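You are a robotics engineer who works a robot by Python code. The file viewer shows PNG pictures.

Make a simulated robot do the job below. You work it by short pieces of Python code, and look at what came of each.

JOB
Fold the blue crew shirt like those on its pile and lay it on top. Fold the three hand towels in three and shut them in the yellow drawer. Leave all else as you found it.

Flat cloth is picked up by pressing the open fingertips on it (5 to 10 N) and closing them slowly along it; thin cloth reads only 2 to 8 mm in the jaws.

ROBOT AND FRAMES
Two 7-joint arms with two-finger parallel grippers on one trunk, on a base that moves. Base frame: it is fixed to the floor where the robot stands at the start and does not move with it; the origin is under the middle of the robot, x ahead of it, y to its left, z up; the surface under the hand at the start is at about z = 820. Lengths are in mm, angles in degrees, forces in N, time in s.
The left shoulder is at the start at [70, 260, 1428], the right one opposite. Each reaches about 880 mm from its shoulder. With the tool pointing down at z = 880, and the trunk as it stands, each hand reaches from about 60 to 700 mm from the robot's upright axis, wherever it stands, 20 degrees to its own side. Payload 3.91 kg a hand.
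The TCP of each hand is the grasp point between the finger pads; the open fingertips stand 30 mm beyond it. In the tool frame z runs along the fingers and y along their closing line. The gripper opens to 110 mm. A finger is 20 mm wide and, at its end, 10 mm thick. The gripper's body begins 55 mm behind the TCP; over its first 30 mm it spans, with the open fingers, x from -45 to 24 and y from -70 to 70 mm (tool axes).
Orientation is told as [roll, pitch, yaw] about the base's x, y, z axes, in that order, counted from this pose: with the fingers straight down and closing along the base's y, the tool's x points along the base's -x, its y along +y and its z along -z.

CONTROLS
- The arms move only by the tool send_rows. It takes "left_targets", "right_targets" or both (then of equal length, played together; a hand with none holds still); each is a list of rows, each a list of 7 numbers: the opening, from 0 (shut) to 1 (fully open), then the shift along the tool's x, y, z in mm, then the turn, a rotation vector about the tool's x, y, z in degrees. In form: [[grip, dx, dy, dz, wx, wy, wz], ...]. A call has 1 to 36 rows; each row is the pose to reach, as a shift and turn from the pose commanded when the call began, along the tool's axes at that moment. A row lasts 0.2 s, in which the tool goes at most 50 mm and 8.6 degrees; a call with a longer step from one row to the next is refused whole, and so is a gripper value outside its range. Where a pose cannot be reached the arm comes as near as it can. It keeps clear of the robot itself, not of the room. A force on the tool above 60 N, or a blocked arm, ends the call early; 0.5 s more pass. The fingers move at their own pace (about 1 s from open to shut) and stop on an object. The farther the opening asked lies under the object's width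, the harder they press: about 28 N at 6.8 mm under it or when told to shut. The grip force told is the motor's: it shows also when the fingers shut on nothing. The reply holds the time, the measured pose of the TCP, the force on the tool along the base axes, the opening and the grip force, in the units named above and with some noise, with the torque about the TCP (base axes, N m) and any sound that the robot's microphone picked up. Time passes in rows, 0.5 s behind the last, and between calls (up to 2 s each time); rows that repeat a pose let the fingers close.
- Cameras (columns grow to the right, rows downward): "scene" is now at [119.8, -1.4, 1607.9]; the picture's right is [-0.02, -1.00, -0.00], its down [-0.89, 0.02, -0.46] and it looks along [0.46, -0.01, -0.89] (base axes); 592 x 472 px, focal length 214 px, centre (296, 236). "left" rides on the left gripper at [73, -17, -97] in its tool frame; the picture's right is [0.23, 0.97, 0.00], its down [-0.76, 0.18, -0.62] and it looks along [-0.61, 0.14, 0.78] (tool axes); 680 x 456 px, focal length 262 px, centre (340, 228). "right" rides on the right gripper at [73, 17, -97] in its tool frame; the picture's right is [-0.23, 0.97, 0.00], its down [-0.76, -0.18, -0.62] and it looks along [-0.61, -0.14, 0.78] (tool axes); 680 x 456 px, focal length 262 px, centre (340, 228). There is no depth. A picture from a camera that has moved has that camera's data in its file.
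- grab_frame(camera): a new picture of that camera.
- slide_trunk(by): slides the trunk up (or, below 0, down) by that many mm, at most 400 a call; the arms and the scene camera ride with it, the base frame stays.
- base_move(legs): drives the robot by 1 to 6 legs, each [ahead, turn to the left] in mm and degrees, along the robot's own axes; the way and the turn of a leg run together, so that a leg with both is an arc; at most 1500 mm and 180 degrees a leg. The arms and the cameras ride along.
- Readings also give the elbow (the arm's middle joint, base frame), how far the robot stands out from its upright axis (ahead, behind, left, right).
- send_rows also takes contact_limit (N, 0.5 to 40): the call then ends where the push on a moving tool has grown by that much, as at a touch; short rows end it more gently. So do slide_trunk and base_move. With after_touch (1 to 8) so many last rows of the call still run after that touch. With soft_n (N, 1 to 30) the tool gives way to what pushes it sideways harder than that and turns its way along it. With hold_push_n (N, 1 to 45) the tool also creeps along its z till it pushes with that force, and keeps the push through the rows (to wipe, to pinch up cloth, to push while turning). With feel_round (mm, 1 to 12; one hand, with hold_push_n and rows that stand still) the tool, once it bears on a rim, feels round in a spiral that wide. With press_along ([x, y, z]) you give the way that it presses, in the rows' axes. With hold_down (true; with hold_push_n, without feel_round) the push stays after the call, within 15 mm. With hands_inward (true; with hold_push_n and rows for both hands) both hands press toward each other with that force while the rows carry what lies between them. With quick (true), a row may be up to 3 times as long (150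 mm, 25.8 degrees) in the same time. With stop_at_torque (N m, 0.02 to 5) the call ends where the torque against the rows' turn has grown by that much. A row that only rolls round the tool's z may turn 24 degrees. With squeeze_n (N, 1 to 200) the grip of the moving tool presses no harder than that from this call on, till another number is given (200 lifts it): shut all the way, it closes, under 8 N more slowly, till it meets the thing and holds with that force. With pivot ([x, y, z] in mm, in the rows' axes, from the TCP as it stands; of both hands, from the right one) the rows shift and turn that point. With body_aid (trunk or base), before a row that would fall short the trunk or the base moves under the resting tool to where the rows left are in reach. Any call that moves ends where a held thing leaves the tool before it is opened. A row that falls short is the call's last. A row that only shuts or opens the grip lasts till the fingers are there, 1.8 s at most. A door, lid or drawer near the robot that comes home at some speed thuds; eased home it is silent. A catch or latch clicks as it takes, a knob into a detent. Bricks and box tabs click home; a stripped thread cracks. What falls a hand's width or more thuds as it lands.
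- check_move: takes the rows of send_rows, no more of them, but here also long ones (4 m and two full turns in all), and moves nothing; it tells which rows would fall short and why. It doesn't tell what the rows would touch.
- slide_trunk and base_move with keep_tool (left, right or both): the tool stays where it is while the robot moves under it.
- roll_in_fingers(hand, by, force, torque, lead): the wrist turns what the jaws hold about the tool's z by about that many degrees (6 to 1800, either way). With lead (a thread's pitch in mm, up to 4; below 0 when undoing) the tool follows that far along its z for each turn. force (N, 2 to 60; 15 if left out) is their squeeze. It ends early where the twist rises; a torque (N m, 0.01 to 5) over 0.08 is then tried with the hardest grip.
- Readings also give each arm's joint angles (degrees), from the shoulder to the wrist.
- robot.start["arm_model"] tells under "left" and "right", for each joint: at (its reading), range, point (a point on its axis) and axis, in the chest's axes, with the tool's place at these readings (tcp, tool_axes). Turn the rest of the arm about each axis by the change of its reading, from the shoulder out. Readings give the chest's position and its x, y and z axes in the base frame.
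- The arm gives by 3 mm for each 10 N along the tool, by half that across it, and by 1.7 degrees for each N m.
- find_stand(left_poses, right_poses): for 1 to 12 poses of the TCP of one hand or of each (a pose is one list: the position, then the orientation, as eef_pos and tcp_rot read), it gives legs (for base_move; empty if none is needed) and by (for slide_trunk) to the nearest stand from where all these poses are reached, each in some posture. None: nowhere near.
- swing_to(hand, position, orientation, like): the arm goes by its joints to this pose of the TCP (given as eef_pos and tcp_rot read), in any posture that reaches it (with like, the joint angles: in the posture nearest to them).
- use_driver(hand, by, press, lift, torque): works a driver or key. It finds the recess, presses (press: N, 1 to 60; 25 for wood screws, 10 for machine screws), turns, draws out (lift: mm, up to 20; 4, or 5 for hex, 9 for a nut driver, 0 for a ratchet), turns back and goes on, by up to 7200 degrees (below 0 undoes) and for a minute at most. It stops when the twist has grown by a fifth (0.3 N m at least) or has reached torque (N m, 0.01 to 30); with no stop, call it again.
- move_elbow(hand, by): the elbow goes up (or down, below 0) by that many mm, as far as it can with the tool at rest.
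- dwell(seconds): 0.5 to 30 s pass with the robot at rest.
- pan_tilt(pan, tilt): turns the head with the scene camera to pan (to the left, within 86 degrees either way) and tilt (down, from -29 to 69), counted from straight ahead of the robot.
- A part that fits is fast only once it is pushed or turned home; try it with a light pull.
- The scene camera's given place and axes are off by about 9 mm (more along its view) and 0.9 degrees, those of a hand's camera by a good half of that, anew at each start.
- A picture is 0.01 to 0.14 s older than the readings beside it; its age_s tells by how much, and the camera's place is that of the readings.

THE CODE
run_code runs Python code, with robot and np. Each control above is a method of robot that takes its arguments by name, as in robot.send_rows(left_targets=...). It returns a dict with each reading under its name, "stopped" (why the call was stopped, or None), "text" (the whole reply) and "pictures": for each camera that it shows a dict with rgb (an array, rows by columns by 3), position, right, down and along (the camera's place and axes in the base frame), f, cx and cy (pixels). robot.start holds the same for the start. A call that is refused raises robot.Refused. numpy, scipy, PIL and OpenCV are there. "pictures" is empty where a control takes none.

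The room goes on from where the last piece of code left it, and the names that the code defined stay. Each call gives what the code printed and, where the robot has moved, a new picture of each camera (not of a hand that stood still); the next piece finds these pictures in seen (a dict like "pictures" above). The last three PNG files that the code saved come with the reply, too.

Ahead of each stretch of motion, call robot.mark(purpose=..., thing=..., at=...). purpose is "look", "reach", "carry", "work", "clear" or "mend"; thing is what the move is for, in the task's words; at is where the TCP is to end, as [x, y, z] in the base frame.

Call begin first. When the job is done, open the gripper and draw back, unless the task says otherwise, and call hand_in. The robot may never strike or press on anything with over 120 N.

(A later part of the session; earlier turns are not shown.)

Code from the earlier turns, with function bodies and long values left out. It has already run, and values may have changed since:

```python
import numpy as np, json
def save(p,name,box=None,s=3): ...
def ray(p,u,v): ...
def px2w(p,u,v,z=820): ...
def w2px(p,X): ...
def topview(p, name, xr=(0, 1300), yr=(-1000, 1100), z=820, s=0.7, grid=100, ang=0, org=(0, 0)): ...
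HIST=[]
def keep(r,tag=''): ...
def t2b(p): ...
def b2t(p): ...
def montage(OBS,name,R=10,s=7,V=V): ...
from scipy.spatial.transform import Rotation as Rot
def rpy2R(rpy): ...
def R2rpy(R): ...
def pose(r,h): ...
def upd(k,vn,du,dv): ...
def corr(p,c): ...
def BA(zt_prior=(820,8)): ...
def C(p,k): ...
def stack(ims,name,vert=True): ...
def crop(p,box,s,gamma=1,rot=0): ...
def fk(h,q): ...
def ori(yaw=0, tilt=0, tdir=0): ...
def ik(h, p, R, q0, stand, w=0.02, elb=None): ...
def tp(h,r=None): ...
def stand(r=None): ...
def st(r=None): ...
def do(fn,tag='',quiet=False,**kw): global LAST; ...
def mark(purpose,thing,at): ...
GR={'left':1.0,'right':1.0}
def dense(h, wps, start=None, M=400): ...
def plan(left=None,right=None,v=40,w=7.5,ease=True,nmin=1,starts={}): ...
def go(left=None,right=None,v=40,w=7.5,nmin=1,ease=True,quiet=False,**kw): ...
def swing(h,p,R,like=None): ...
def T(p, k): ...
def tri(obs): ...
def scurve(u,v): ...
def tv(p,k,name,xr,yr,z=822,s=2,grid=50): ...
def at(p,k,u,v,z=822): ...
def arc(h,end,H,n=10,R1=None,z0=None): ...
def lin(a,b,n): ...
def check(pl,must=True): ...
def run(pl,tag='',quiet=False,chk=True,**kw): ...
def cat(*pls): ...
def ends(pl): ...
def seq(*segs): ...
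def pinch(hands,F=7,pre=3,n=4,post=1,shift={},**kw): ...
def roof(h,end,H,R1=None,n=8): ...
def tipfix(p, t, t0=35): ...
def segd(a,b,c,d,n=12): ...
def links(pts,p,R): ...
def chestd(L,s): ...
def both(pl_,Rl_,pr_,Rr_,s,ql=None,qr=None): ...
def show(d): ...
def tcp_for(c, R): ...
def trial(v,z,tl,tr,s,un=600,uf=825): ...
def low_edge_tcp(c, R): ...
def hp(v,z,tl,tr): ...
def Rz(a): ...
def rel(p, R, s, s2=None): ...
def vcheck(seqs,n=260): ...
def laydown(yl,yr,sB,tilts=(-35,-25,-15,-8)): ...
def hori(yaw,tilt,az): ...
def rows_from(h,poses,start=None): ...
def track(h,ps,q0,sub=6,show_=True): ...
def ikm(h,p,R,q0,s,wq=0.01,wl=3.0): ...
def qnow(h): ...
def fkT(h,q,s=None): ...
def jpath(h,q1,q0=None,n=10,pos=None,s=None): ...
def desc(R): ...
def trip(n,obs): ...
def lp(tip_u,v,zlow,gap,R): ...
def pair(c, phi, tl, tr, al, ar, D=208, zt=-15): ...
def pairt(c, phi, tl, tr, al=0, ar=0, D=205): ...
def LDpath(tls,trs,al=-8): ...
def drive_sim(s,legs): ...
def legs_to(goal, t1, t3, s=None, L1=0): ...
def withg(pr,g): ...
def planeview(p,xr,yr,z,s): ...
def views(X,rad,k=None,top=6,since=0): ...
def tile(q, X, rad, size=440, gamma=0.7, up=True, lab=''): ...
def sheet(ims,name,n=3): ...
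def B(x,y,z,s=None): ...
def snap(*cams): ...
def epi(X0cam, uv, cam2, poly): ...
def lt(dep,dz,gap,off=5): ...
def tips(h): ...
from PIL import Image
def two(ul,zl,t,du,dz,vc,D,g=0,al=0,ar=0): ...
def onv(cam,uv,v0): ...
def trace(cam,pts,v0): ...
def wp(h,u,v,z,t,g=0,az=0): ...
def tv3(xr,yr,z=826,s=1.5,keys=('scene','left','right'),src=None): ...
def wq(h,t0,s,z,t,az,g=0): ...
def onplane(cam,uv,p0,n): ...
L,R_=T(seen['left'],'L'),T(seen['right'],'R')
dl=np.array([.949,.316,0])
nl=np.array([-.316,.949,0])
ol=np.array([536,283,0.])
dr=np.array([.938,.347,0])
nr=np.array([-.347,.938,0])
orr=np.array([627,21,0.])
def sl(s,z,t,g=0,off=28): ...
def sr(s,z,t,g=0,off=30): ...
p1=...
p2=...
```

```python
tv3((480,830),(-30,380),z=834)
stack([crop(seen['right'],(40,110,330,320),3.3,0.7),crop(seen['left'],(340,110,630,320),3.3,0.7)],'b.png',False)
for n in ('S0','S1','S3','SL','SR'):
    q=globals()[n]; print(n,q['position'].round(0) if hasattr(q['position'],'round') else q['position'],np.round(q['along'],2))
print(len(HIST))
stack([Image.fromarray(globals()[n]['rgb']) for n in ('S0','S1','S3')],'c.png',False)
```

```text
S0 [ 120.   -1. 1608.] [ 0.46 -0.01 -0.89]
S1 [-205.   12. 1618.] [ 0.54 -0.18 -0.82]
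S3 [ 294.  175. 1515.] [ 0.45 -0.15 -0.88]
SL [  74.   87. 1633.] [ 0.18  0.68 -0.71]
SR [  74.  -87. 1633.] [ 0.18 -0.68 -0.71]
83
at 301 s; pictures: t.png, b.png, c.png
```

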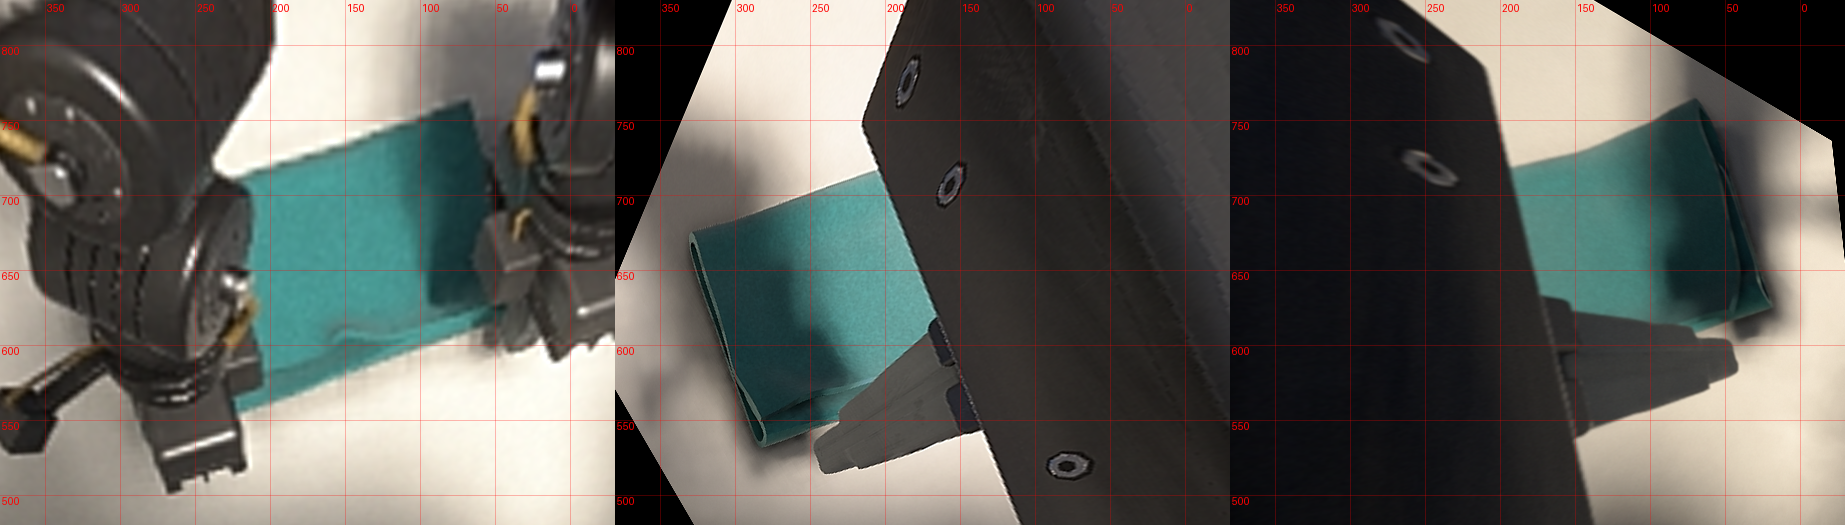

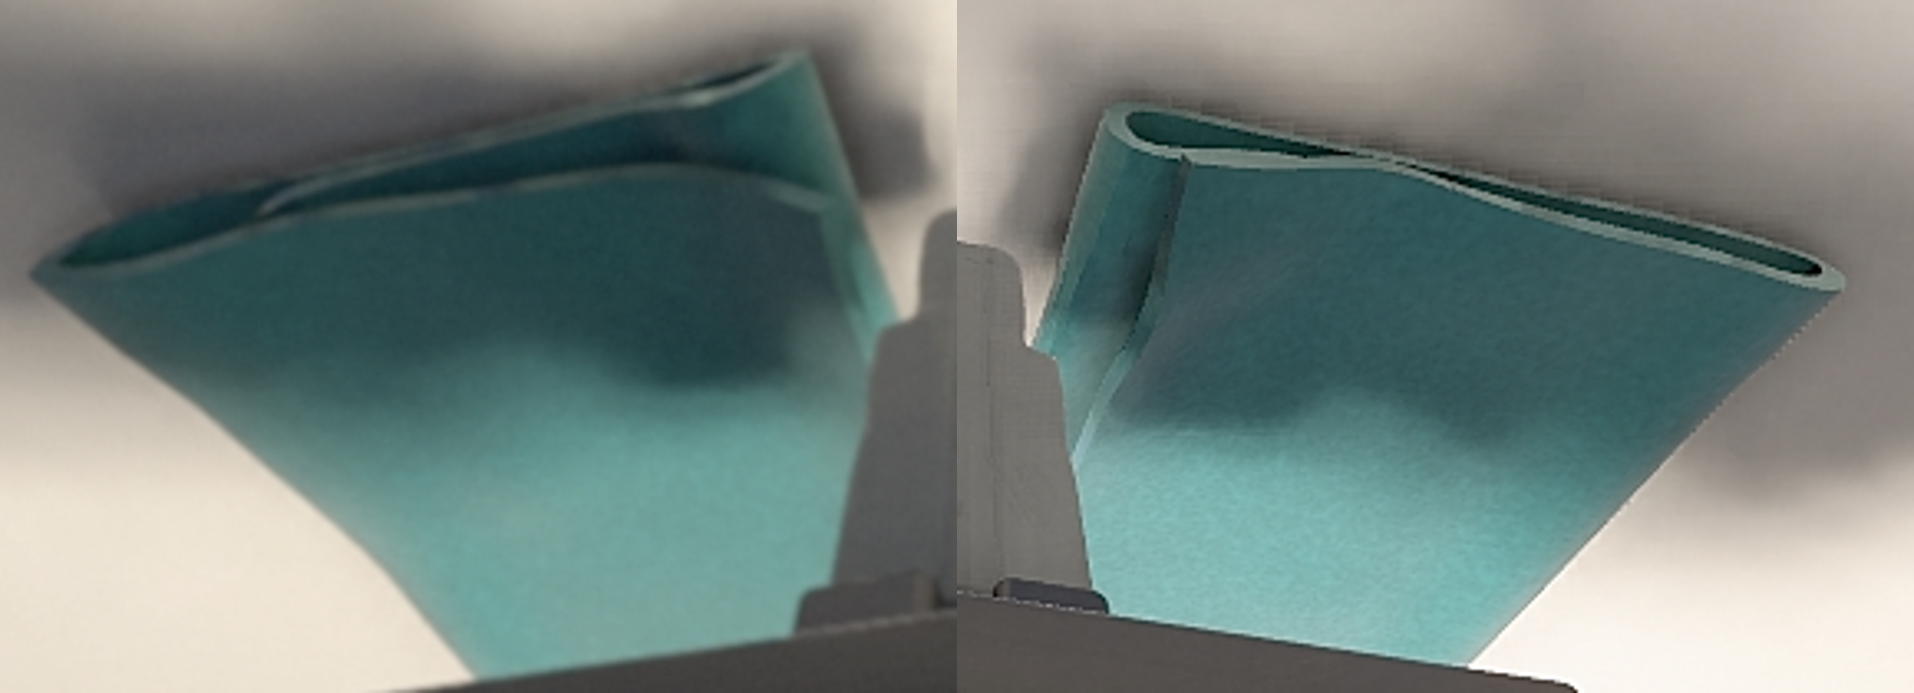

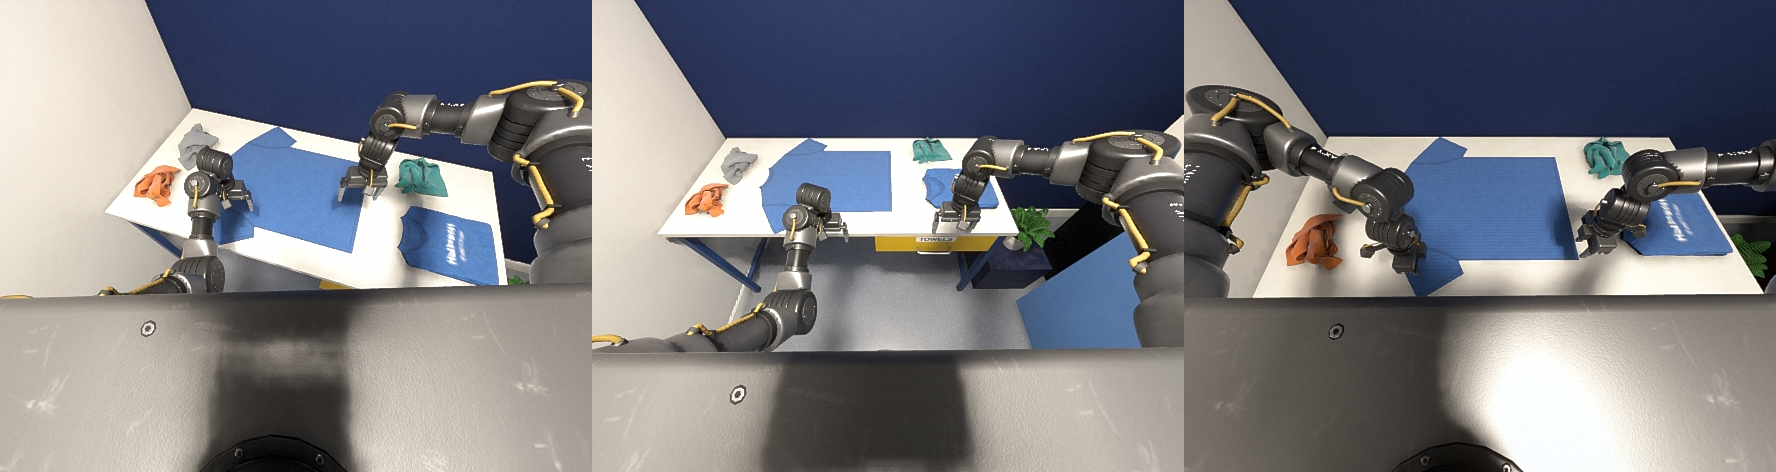

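```python
mark('reach','yellow drawer',[250,-225,892])
r=do('base_move',legs=[[0,-80]])
```

```text
t 304.9 stopped None stand [ 189.3  208.9  -78.6 1270.3]
  left [ 298.4 -110.3  891. ] [  -4.    -0.3 -150.7] F [0.5 0.6 0. ] gap 0.0 gf 21.9 elb [ 512. -183. 1257.] q [90.0, 1.0, -118.0, 120.0, -62.0, -10.0, 133.0]
  right [ 110.5 -223.1  891.8] [ 4.2  0.1 31.1] F [-0.1 -0.   0. ] gap 0.0 gf 6.3 elb [ -84. -290. 1260.] q [91.0, 20.0, -117.0, 116.0, -66.0, -7.0, 74.0]
   stops so far: 1
at 305 s; pictures: scene, right, left
```

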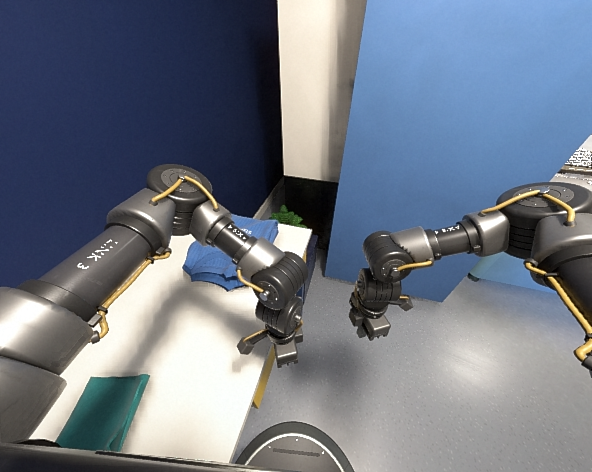

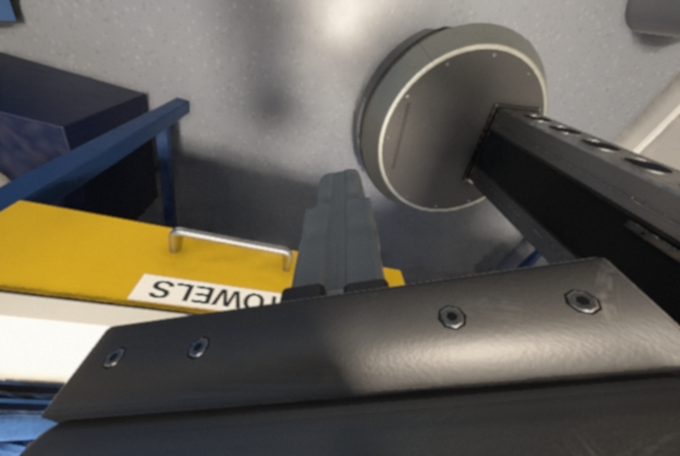

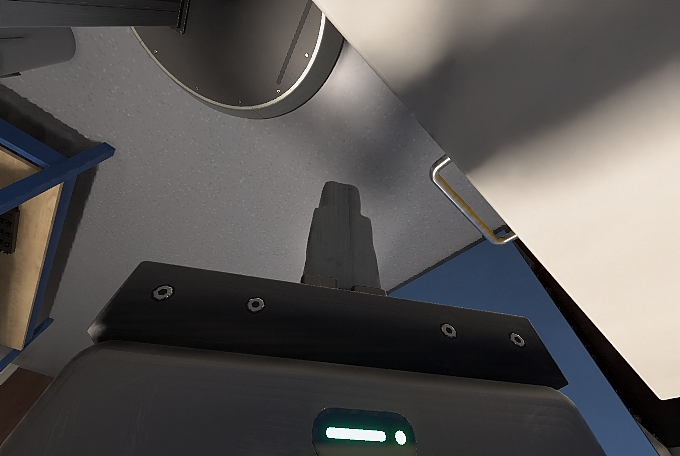

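```python
S,L,R_=T(seen['scene'],'S'),T(seen['left'],'L'),T(seen['right'],'R')
DS0=dict(seen)
stack([crop(seen['right'],(150,210,310,290),8),crop(seen['left'],(410,140,540,260),6)],'b.png',False)
Sx=crop(seen['scene'],(220,300,340,430),7); Sx.save('c.png')
```

```text
at 305 s; pictures: c.png
```

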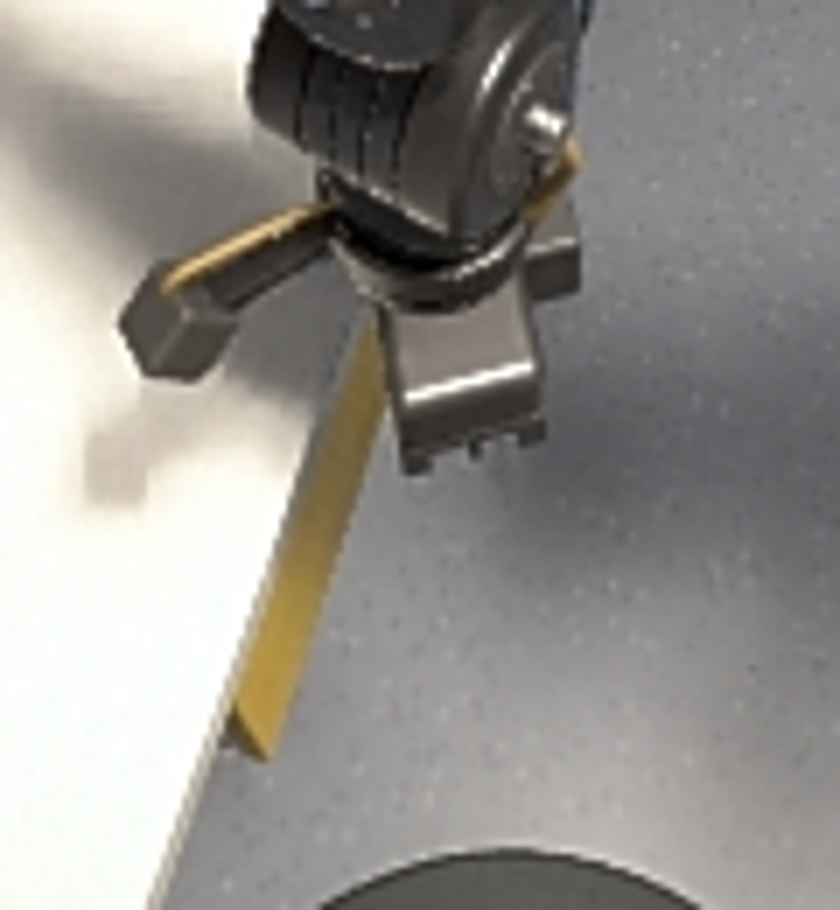

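```python
stack([crop(seen['right'],(150,210,310,290),7),crop(seen['left'],(410,140,540,260),6)],'d.png',False)
A=trip('corner +v',[(R_,(289.5,252)),(L,(434.5,174))])
Bc=trip('corner -v',[(R_,(175,230)),(L,(496,241))])
for nm,uv in (('foot+v',(287,268)),('foot-v',(174,251)),('bot -v',(21,200)),('bot +v',(402,270)),('top',(100,302))):
    print(nm,[onplane(R_,uv,[u,0,0],[1,0,0]).round(0) for u in (355,360,365)])
```

```text
corner +v [ 319.5 -225.5  693.6] [[-2.0, 1.0], [-2.7, -1.0]]
corner -v [ 319.  -379.2  690.5] [[-0.9, 0.5], [-0.9, -0.5]]
foot+v [array([ 355., -220.,  690.]), array([ 360., -219.,  685.]), array([ 365., -219.,  680.])]
foot-v [array([ 355., -380.,  693.]), array([ 360., -382.,  689.]), array([ 365., -384.,  684.])]
bot -v [array([ 355., -589.,  647.]), array([ 360., -594.,  641.]), array([ 365., -600.,  636.])]
bot +v [array([355.,  -4., 645.]), array([360.,  -0., 640.]), array([365.,   4., 634.])]
top [array([ 355., -417.,  786.]), array([ 360., -420.,  783.]), array([ 365., -423.,  780.])]
at 305 s; pictures: d.png
```

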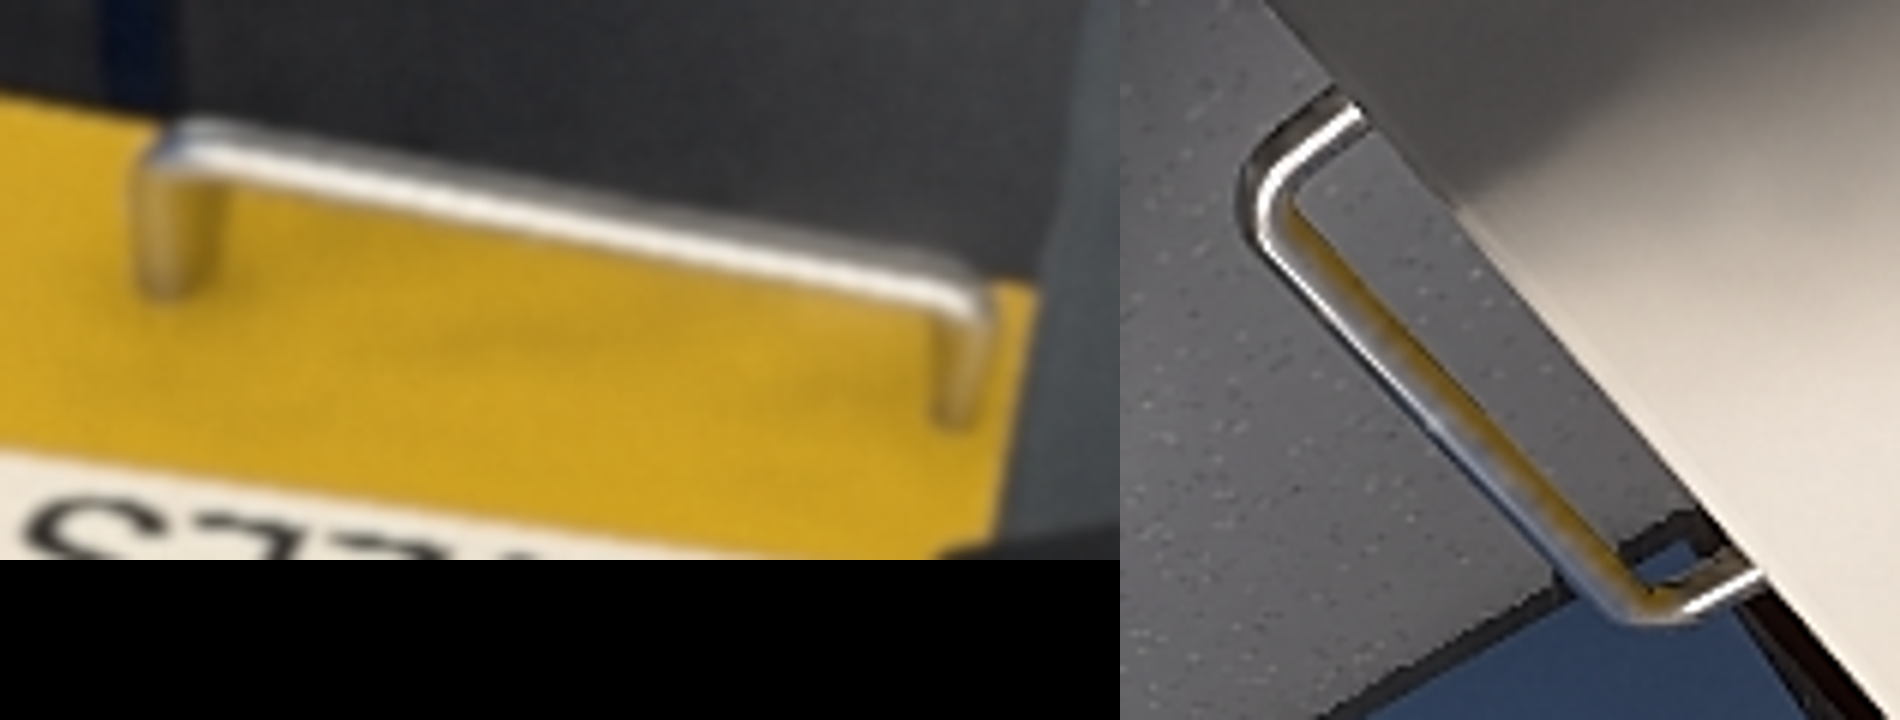

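```python
RH=hori(90,65,0); bar=np.array([318,-301,692.]); G=bar-RH[:,2]*12
W=[(np.array([170,-275,800.]),hori(90,35,-25),0.25),(G-RH[:,2]*70,hori(90,62,-2),0.33),(G-RH[:,2]*35,RH,0.33)]
pl=plan(right=W,v=40,w=8)
check(plan(right=W+[(G,RH,0.33),(G-[380,0,0],RH,0)],v=45,w=8),must=False)
mark('reach','yellow drawer',G)
r=run(pl)
```

```text
check n=23: every row is in reach
check n=13: every row is in reach
t 308.0 stopped None stand [ 188.5  208.9  -78.6 1270.5]
  left [ 298.1 -110.3  891.1] [  -4.    -0.3 -150.7] F [0.4 0.6 0. ] gap 0.0 gf 22.2 elb [ 512. -183. 1257.] q [90.0, 1.0, -118.0, 120.0, -62.0, -10.0, 133.0]
  right [ 275.4 -300.4  712.2] [-65.    0.   90.1] F [ 0.5 -0.9 -1.1] gap 35.0 gf 0.0 elb [ -78. -196. 1020.] q [50.0, 17.0, -115.0, 56.0, 14.0, 25.0, -31.0]
   right joints allow a turn about the tool's z of: [320.0, -160.0] | stops so far: 1
at 308 s; pictures: scene, right
```

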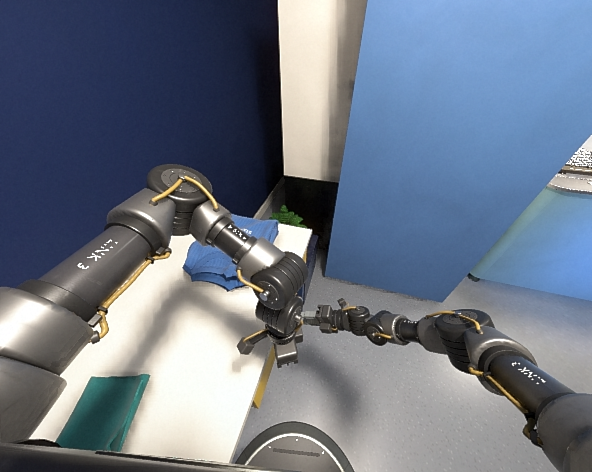

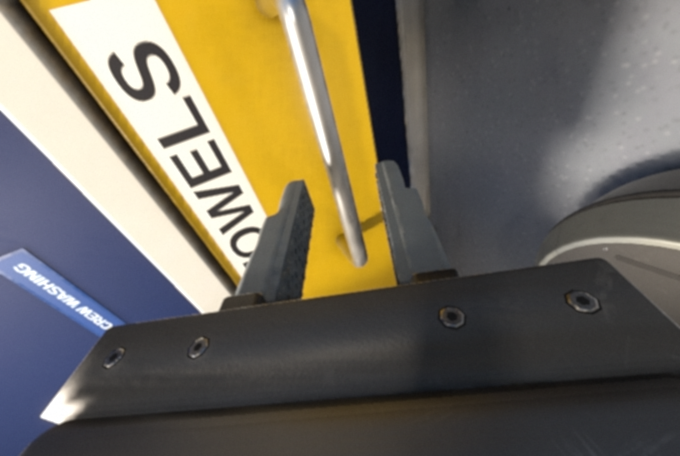

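```python
R_=T(seen['right'],'R')
print([w2px(R_,np.array([318,v,692.]))[0].round() for v in (-375,-340,-301,-260,-228)])
for uv in ((292,10),(322,130),(345,210),(357,255)): print(onplane(R_,uv,[318,0,0],[1,0,0]).round(1))
```

```text
[array([301.,   9.]), array([325., 101.]), array([343., 173.]), array([356., 228.]), array([364., 260.])]
[ 318.  -375.4  696. ]
[ 318.  -327.7  697.1]
[ 318.  -276.9  696.3]
[ 318.  -236.7  696.4]
at 308 s; pictures: none, as the robot has not moved
```

```python
bar=np.array([318,-301,695.]); G=bar-RH[:,2]*12
r=go(right=[(G,RH,0.33)],v=15)
r=do('send_rows',right_targets=[[0,0,0,0,0,0,0]]); GR['right']=0
p,R=tp('right')
if 5<r['right_gripper_opening_mm' if 'right_gripper_opening_mm' in r else list(r)[0]] if False else True:
    print([k for k in r.keys()])
```

```text
check n=3: every row is in reach
t 309.0 stopped None stand [ 189.   208.8  -78.6 1270.5]
  left [ 298.4 -110.3  891. ] [  -4.    -0.3 -150.6] F [ 0.6  0.5 -0.3] gap 0.0 gf 22.3 elb [ 512. -183. 1257.] q [90.0, 1.0, -118.0, 120.0, -62.0, -10.0, 133.0]
  right [ 307.5 -301.8  699.8] [-65.   -0.1  90. ] F [ 0.4 -0.8 -1.1] gap 35.0 gf 0.1 elb [ -41. -185. 1007.] q [48.0, 11.0, -113.0, 47.0, 13.0, 28.0, -30.0]
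   right joints allow a turn about the tool's z of: [330.0, -170.0] | stops so far: 1
t 310.3 stopped None stand [ 188.6  209.   -78.6 1270.5]
  left [ 298.1 -110.2  891.1] [  -4.    -0.3 -150.6] F [ 0.5  0.5 -0.2] gap 0.0 gf 21.6 elb [ 512. -183. 1257.] q [90.0, 1.0, -118.0, 120.0, -62.0, -10.0, 133.0]
  right [ 307.4 -301.8  700.5] [-65.    0.   90.1] F [ 0.1 -0.5 -0.3] gap 11.8 gf 22.9 elb [ -41. -185. 1007.] q [48.0, 11.0, -113.0, 48.0, 13.0, 28.0, -30.0]
   right joints allow a turn about the tool's z of: [330.0, -170.0] | stops so far: 1
['stopped', 'text', 'time', 'left_eef_pos', 'left_tcp_rot', 'left_ft_force', 'left_mean force', 'left_torque', 'left_finger_gap', 'left_grip_force', 'left_joint angles', 'left_elbow', 'right_eef_pos', 'right_tcp_rot', 'right_ft_force', 'right_mean force', 'right_torque', 'right_finger_gap', 'right_grip_force', 'right_joint angles', 'right_elbow', "right joints allow a turn about the tool's z of", 'trunk travel left (down, up)', 'robot x, y, heading', 'stands out', 'chest position', 'chest axes', 'head pan, tilt', 'stops so far', 'pictures']
at 310 s; pictures: scene, right
```

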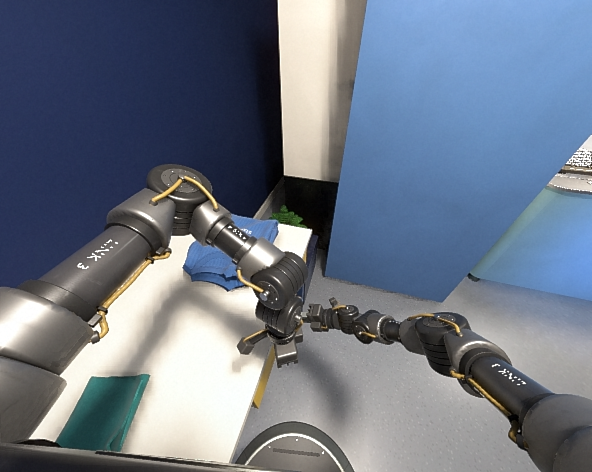

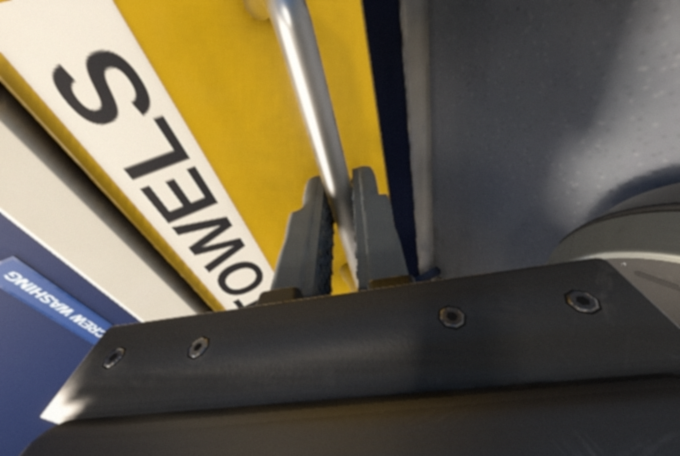

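```python
p,R=tp('right'); G0=p.copy()
mark('work','yellow drawer',p-[250,0,0])
r=run(seq(dict(right=[(p-[20,0,0],R,0)],v=7,ease=False),dict(right=[(p-[250,0,0],R,0)],v=22)),soft_n=10)
print(r['text'][:400])
```

```text
check n=15: every row is in reach
t 313.7 stopped None stand [ 189.4  208.7  -78.6 1270.5]
  left [ 298.6 -110.5  890.9] [  -4.1   -0.3 -150.6] F [1.1 0.3 0. ] gap 0.0 gf 22.0 elb [ 512. -183. 1257.] q [90.0, 1.0, -118.0, 119.0, -62.0, -10.0, 133.0]
  right [  61.4 -301.4  700.5] [-65.4   0.1  90.2] F [ 7.  -2.6 -0.1] gap 11.8 gf 22.7 elb [-212. -166. 1038.] q [45.0, 37.0, -114.0, 58.0, 18.0, 43.0, -37.0]
   right joints allow a turn about the tool's z of: [310.0, -160.0] | stops so far: 1
time: 313.7
left_eef_pos: [247.1, -200.8, 890.9]
left_tcp_rot: [-4.1, -0.3, -169.4]
left_ft_force: [1.1, -0.1, 0.0]
left_torque: [0.02, 0.14, 0.02]
left_finger_gap: 0.0
left_grip_force: 22.0
left_joint angles: [90.1, 0.8, -117.6, 119.4, -62.5, -10.4, 132.9]
left_elbow: [426.0, -338.0, 1257.0]
right_eef_pos: [-39.0, -305.1, 700.5]
right_tcp_rot: [-65.4, 0.1, 71.4]
right_ft_force: [5.8, -4.7, -0.1]
at 314 s; pictures: scene, right
```

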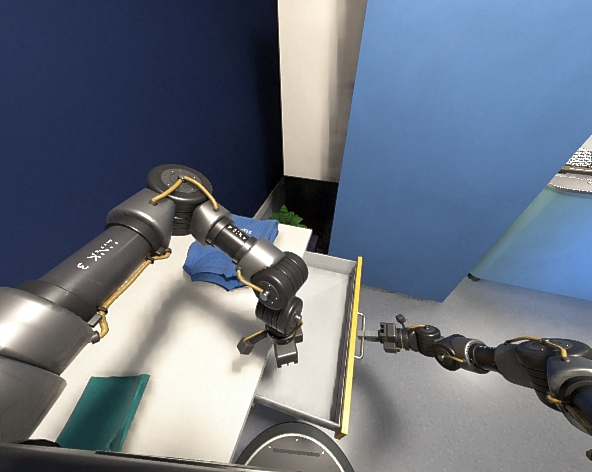

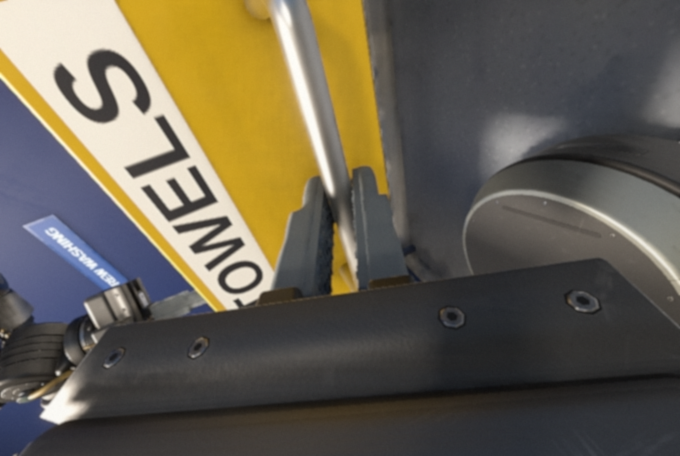

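```python
p,R=tp('right')
mark('work','yellow drawer',p-[170,0,0])
pl=plan(right=[(p-[170,0,0],R,0)],v=12,ease=False)
r=run(pl,contact_limit=10)
print(r['text'][-700:])
```

```text
check n=15: every row is in reach
t 320.9 stopped None stand [ 189.2  208.4  -78.6 1270.5]
  left [ 298.6 -110.6  890.9] [  -4.1   -0.3 -150.6] F [ 0.9  0.3 -0.1] gap 0.0 gf 21.7 elb [ 512. -183. 1257.] q [90.0, 1.0, -118.0, 120.0, -62.0, -10.0, 133.0]
  right [-108.1 -301.1  700.5] [-65.3   0.1  90.2] F [ 7.2 -4.2 -0.7] gap 11.8 gf 23.0 elb [-255. -125. 1030.] q [36.0, 44.0, -104.0, 38.0, 20.0, 68.0, -38.0]
   right joints allow a turn about the tool's z of: [270.0, -160.0] | stops so far: 1
9]
left_elbow: [426.0, -338.0, 1257.0]
right_eef_pos: [-199.4, -250.2, 700.5]
right_tcp_rot: [-65.3, 0.1, 71.4]
right_ft_force: [5.5, -6.3, -0.7]
right_torque: [0.02, -0.21, 0.08]
right_finger_gap: 11.8
right_grip_force: 23.0
right_joint angles: [36.4, 44.1, -103.9, 38.2, 20.3, 68.3, -37.8]
right_elbow: [-282.0, -36.0, 1030.0]
right joints allow a turn about the tool's z of: [270.0, -160.0]
trunk travel left (down, up): [-780.0, 160.0]
robot x, y, heading: [245.7, 137.2, -97.4]
stands out: [520.0, 280.0, 330.0, 620.0]
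chest position: [246.3, 136.3, 1270.5]
chest axes: [[-0.1253, -0.9921, -0.0006], [0.9921, -0.1253, -0.0003], [0.0003, -0.0007, 1.0]]
head pan, tilt: [5.1, 42.0]
stops so far: 1
at 321 s; pictures: scene, right
```

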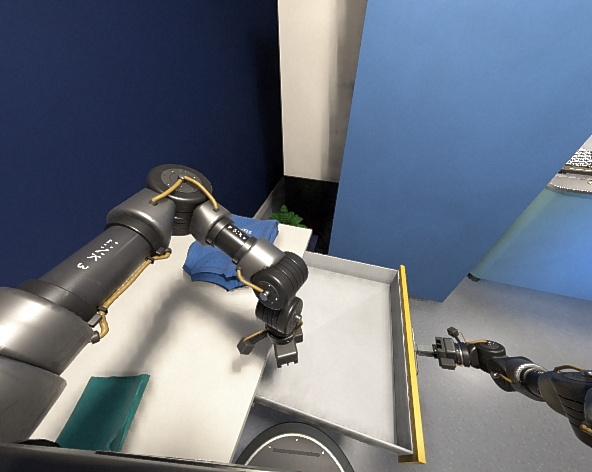

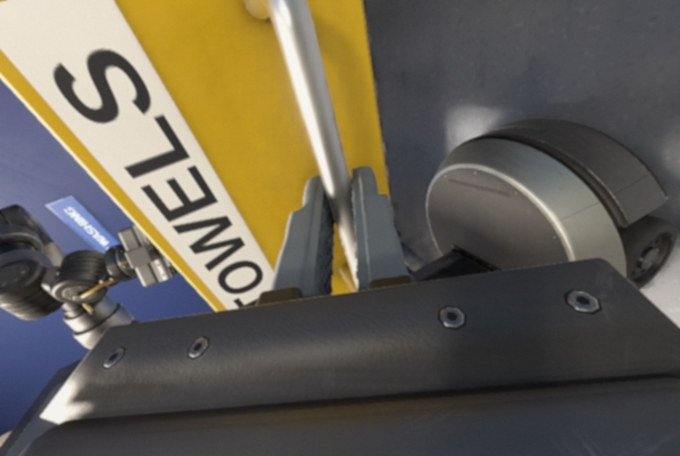

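```python
DS1=dict(seen); DS1['left']=robot.grab_frame(camera='left')['pictures']['left']
stack([crop(seen['scene'],(240,240,450,472),4.2),crop(DS1['left'],(0,0,680,456),1.5)],'d.png',False)
```

```text
at 321 s; pictures: d.png
```

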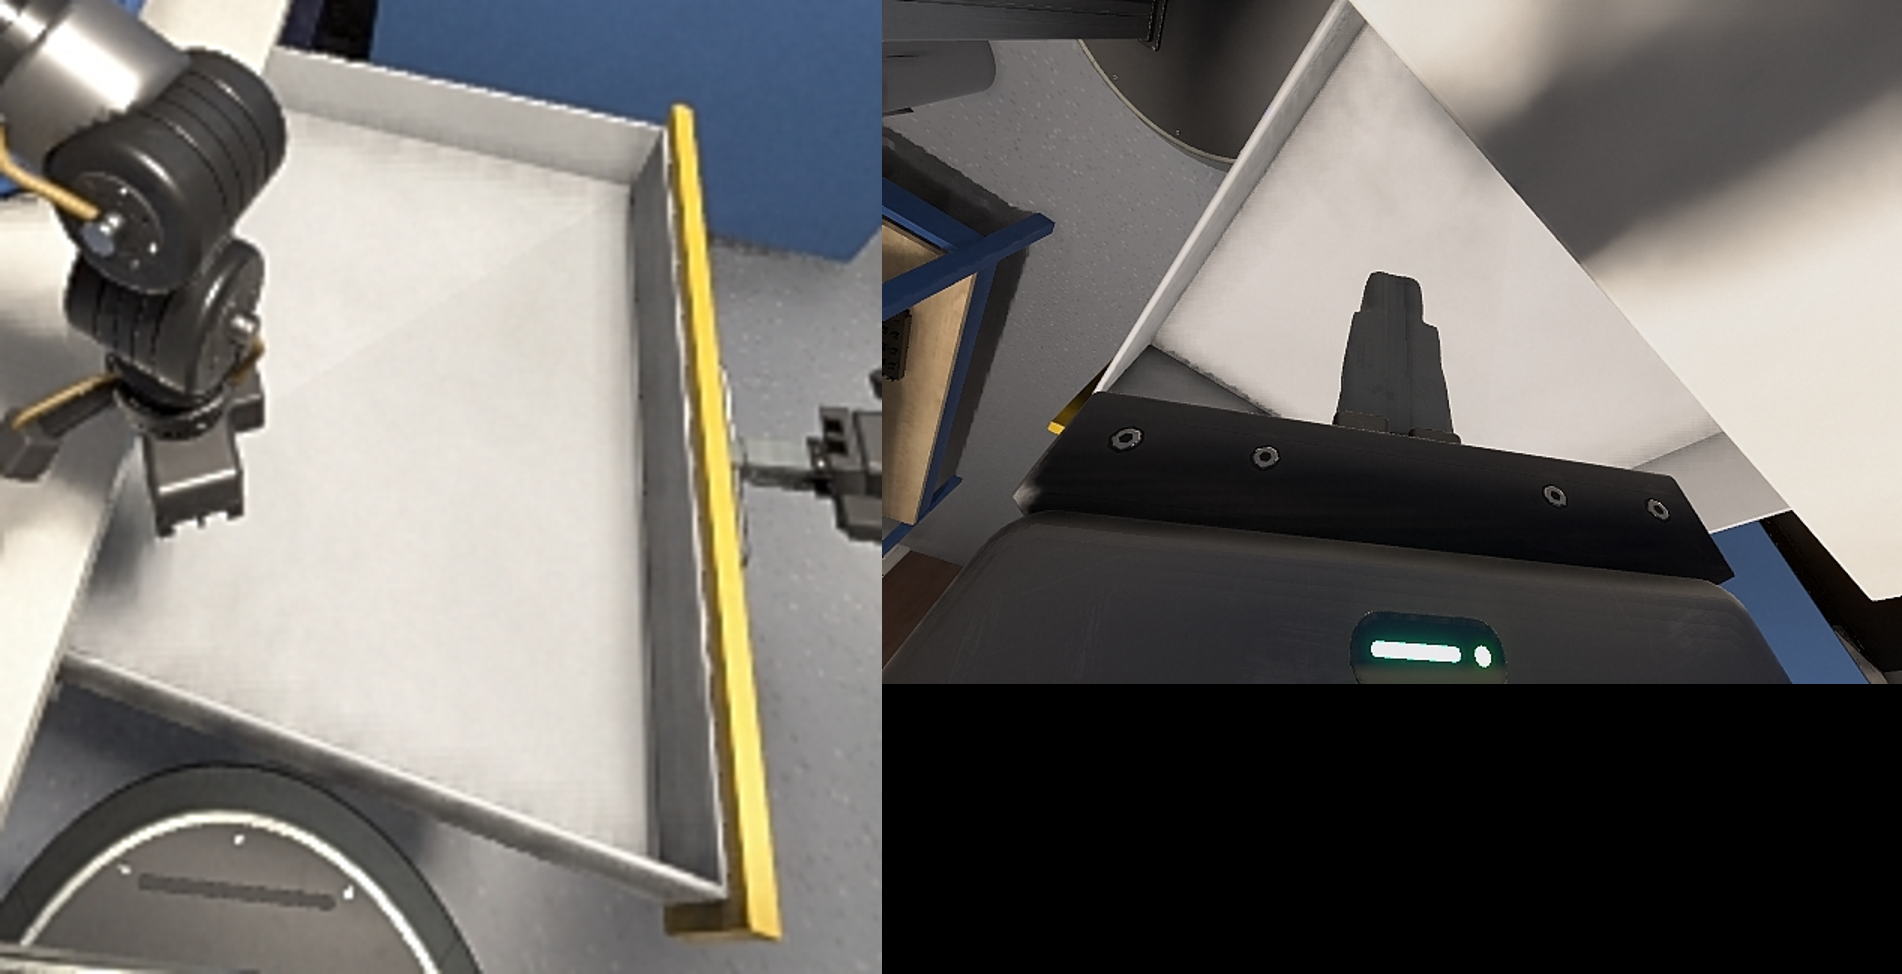

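```python
S,L=T(DS1['scene'],'S'),T(DS1['left'],'L')
sp=lambda x,y:(x/4.2+240,y/4.2+240); lpx=lambda x,y:((x-882)/1.5,y/1.5)
trip('floor corner near-front',[(S,sp(655,858)),(L,lpx(1150,345))])
trip('rim corner near-front',[(S,sp(722,886)),(L,lpx(1099,391))])
trip('panel top near',[(S,sp(765,936)),(L,lpx(1050,430))])
for z in (650,660,670):
    print(z,'far floor S',px2w(S,*sp(630,185),z).round(0),px2w(S,*sp(290,110),z).round(0),'L',px2w(L,*lpx(1635,467),z).round(0),px2w(L,*lpx(1722,432),z).round(0),'near floor L',px2w(L,*lpx(1365,25),z).round(0),px2w(L,*lpx(1150,345),z).round(0))
for z in (750,760,770,780):
    print(z,'far rim S',px2w(S,*sp(662,130),z).round(0),px2w(S,*sp(275,52),z).round(0),'L',px2w(L,*lpx(1715,529),z).round(0),px2w(L,*lpx(1785,508),z).round(0),'near rim L',px2w(L,*lpx(1345,3),z).round(0),'S',px2w(S,*sp(65,652),z).round(0))
print(px2w(S,*sp(680,107),788).round(0),px2w(S,*sp(765,936),788).round(0))
```

```text
floor corner near-front [-28.6 -36.6 672.9] [[-0.6, 2.6], [2.5, 2.8]]
rim corner near-front [-45.8 -27.1 737. ] [[-0.4, 2.2], [2.2, 2.2]]
panel top near [-49.6 -12.7 786. ] [[0.1, -1.1], [-1.2, -1.0]]
650 far floor S [ -40. -591.  650.] [ 339. -590.  650.] L [ 229. -609.  650.] [ 340. -610.  650.] near floor L [339. -28. 650.] [-54. -29. 650.]
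660 far floor S [ -37. -583.  660.] [ 337. -582.  660.] L [ 233. -593.  660.] [ 340. -594.  660.] near floor L [340. -29. 660.] [-41. -30. 660.]
670 far floor S [ -34. -575.  670.] [ 336. -574.  670.] L [ 237. -577.  670.] [ 341. -578.  670.] near floor L [341. -30. 670.] [-29. -31. 670.]
750 far rim S [ -42. -588.  750.] [ 358. -583.  750.] L [ 276. -613.  750.] [ 344. -613.  750.] near rim L [346. -25. 750.] S [359. -26. 750.]
760 far rim S [ -38. -579.  760.] [ 356. -574.  760.] L [ 280. -590.  760.] [ 344. -590.  760.] near rim L [346. -27. 760.] S [357. -25. 760.]
770 far rim S [ -35. -570.  770.] [ 354. -565.  770.] L [ 283. -567.  770.] [ 345. -567.  770.] near rim L [347. -28. 770.] S [356. -24. 770.]
780 far rim S [ -31. -561.  780.] [ 353. -556.  780.] L [ 287. -544.  780.] [ 346. -545.  780.] near rim L [348. -30. 780.] S [354. -22. 780.]
[ -47. -588.  788.] [-48. -11. 788.]
at 321 s; pictures: none, as the robot has not moved
```

```python
p,R=tp('right')
pl=plan(right=[(p-[36,0,0],R,0)],v=9,ease=False)
mark('work','yellow drawer',p-[36,0,0])
r=run(pl,contact_limit=10)
```

```text
check n=5: every row is in reach
t 322.5 stopped stopped in row 4 (right hand): the force on the tool changed by as much as was asked; the commanded pose now lies on the row's line, as far along as the tool got stand [ 189.2  208.4  -78.7 1270.4]
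  left [ 298.2 -110.7  890.7] [  -4.1   -0.3 -150.7] F [0.8 0.5 0.3] gap 0.0 gf 22.0 elb [ 511. -183. 1257.] q [90.0, 1.0, -118.0, 119.0, -62.0, -10.0, 133.0]
  right [-123.1 -301.   700.6] [-65.7   0.2  90.2] F [ 2.6 -3.7 -1.1] gap 11.8 gf 22.6 elb [-252. -121. 1024.] q [35.0, 43.0, -101.0, 34.0, 20.0, 72.0, -39.0]
   right joints allow a turn about the tool's z of: [260.0, -150.0] | stops so far: 1 | stopped in row 4 (right hand): the force on the tool changed by as much as was asked; the commanded pose now lies on the row's line, as far along as the tool got
at 323 s; pictures: scene, right
```

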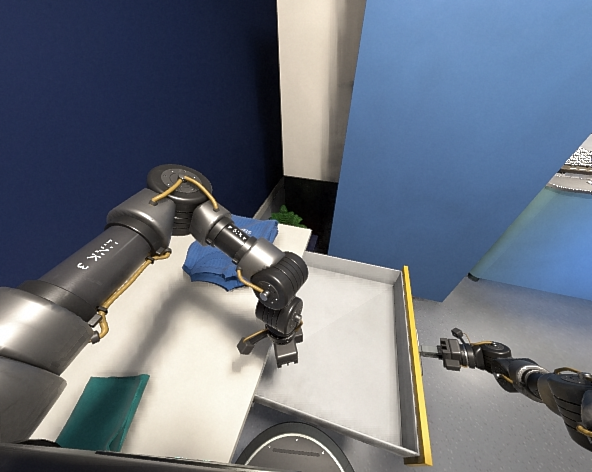

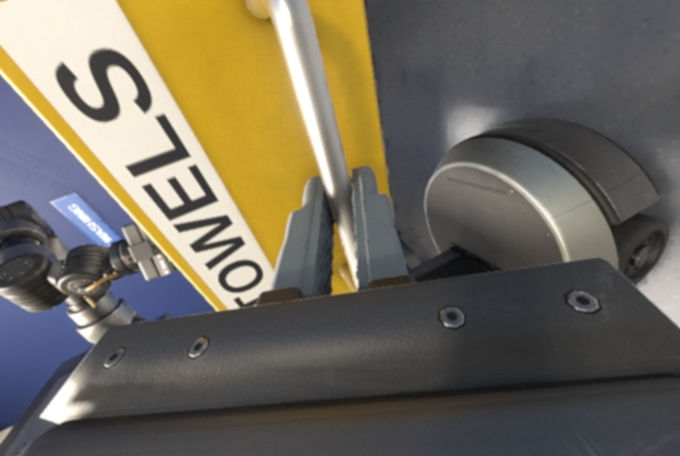

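```python
def Rx(a): return Rot.from_euler('x',a,degrees=True).as_matrix()
def cw(h,tip,t,az,g,lean=5):
    sg=1 if h=='left' else -1
    R=Rz(az)@Rx(sg*lean)@ori(-90*sg,t,0); return (tcp_for(tip,R),R,g)
NL,NR=np.array([534,283,0.]),np.array([627,21,0.]); e=(NR-NL)/np.linalg.norm(NR-NL); dd=np.array([-e[1],e[0],0]); azT=np.degrees(np.arctan2(dd[1],dd[0])); cT=(NL+NR)/2
print(azT)
gl=cT-e*102+dd*29; gr=cT+e*102+dd*29
s0=stand(); s1=np.array([s0[0],s0[1],0,s0[3]])
preL=cw('left',gl+[0,0,880],5,azT,0.56); preR=cw('right',gr+[0,0,880],5,azT,0.56)
pL=(*rel(preL[0],preL[1],s1,s0),0.56); pR=(*rel(preR[0],preR[1],s1,s0),0.56)
print(pL[0],pR[0])
p,R=tp('right')
q1=dict(right=[(p,R,0.33)],left=[(*tp('left'),0.1)],ease=False,nmin=2)
Rmid=hori(90,50,-10)
q2=dict(right=[(p-R[:,2]*25+[0,5,0],R,0.35),(p+[-35,30,60],Rmid,0.4),(p+[-20,50,150],hori(90,30,-25),0.5),(p+[80,65,200],hori(90,15,-45),0.56),pR],left=[pL]*5,v=40,w=8)
pl=seq(q1,q2); check(pl,must=False)
```

```text
19.542920195567937
[ 309.45863079 -158.0250067   909.7721163 ] [ 138.78181457 -259.94217419  909.7721163 ]
check n=19: every row is in reach
at 323 s; pictures: scene
```

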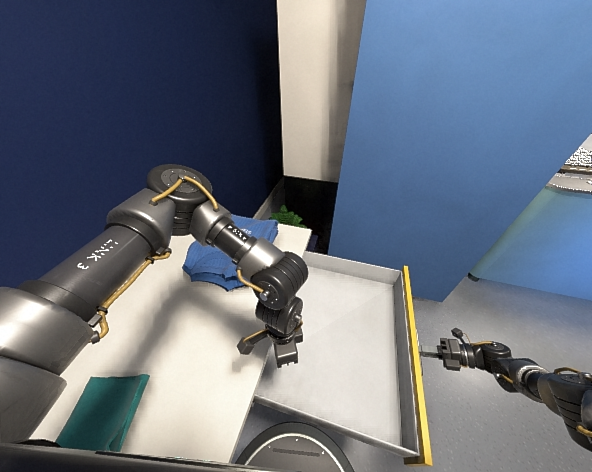

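```python
q2['right'][0]=(p-R[:,2]*33+[0,3,0],R,0.35); q2['right'][1]=(p+[-45,30,60],Rmid,0.4)
mark('clear','yellow drawer',pR[0])
r=run(seq(q1,q2))
mark('reach','teal hand towel',preR[0])
r=do('base_move',legs=[[0,-stand()[2]*80/78.6]])
```

```text
check n=18: every row is in reach
t 327.2 stopped None stand [ 188.4  208.9  -78.6 1270.1]
  left [ 309.5 -157.6  910.5] [   5.2    5.  -149. ] F [ 0.3  0.1 -0.7] gap 61.9 gf 0.1 elb [ 478. -186. 1287.] q [95.0, -4.0, -118.0, 113.0, -69.0, -6.0, 135.0]
  right [ 140.4 -260.3  907.1] [-4.5  5.6 30.4] F [-0.3 -0.1 -0.1] gap 59.8 gf 0.0 elb [ -53. -292. 1264.] q [91.0, 16.0, -114.0, 113.0, -72.0, -14.0, 77.0]
   left joints allow a turn about the tool's z of: [310.0, -40.0] | right joints allow a turn about the tool's z of: [90.0, -250.0] | stops so far: 1
t 331.2 stopped None stand [ 188.8  208.6    1.  1269.5]
  left [571.2 260.6 909.9] [  5.2   5.1 -69.5] F [ 0.3  0.3 -0.7] gap 61.9 gf 0.0 elb [ 629.  422. 1287.] q [95.0, -4.0, -118.0, 113.0, -69.0, -6.0, 135.0]
  right [641.9  75.1 907.1] [ -4.5   5.5 110.3] F [ 0.   0.  -0.2] gap 59.8 gf 0.1 elb [ 636. -119. 1268.] q [92.0, 16.0, -115.0, 113.0, -71.0, -14.0, 77.0]
   stops so far: 1
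at 331 s; pictures: scene, right, left
```

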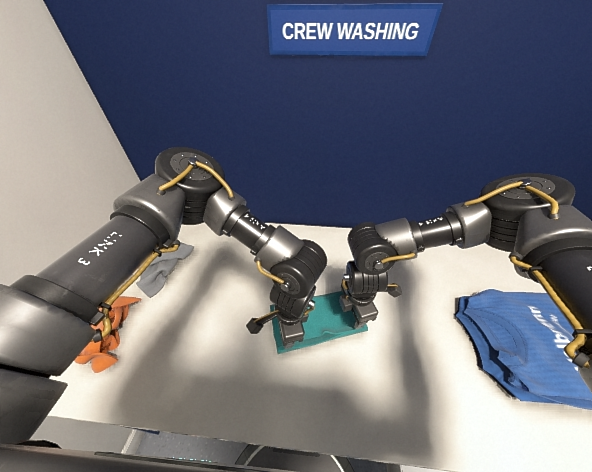

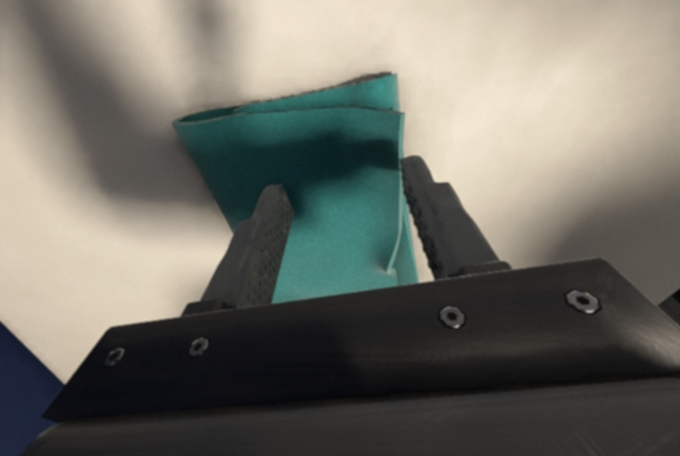

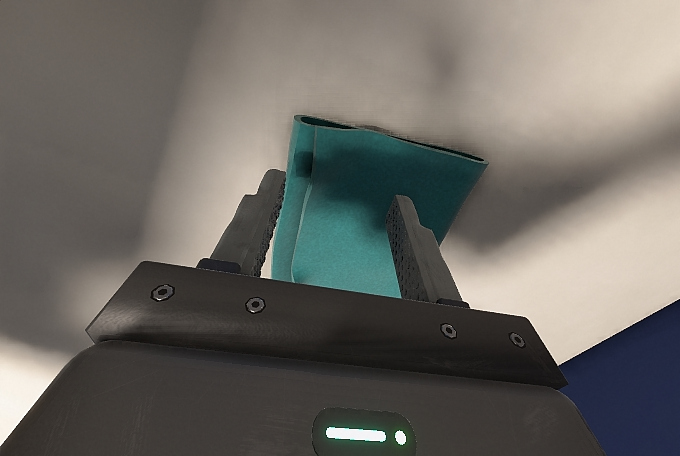

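```python
L,R_=T(seen['left'],'L'),T(seen['right'],'R')
for nm,cam,uv in (('L near',L,(294,118)),('L edge',L,(283,180)),('L edge2',L,(272,260)),('R near',R_,(397,74)),('R e',R_,(416,275))):
    X=px2w(cam,*uv,828); print(nm,X.round(0),round((X-cT)@dd,1),round((X-cT)@e))
for nm,cam,uv in (('L flap',L,(316,126)),('L flap',L,(311,185)),('R flap',R_,(404,113)),('R flap',R_,(401,180))):
    X=px2w(cam,*uv,840); print(nm,X.round(0),round((X-cT)@dd,1),round((X-cT)@e))
stack([crop(seen['right'],(160,60,460,300),3.2,0.7),crop(seen['left'],(220,70,520,310),3.2,0.7)],'d.png',False)
```

```text
L near [534. 279. 828.] -1.0 -136
L edge [548. 236. 828.] -2.8 -90
L edge2 [574. 160. 828.] -3.3 -10
R near [626.  21. 828.] -0.6 139
R e [571. 168. 828.] -3.2 -18
L flap [547. 285. 840.] 13.1 -136
L flap [565. 248. 840.] 17.2 -96
R flap [619.  38. 840.] -1.9 120
R flap [610.  78. 840.] 3.0 80
at 331 s; pictures: d.png
```

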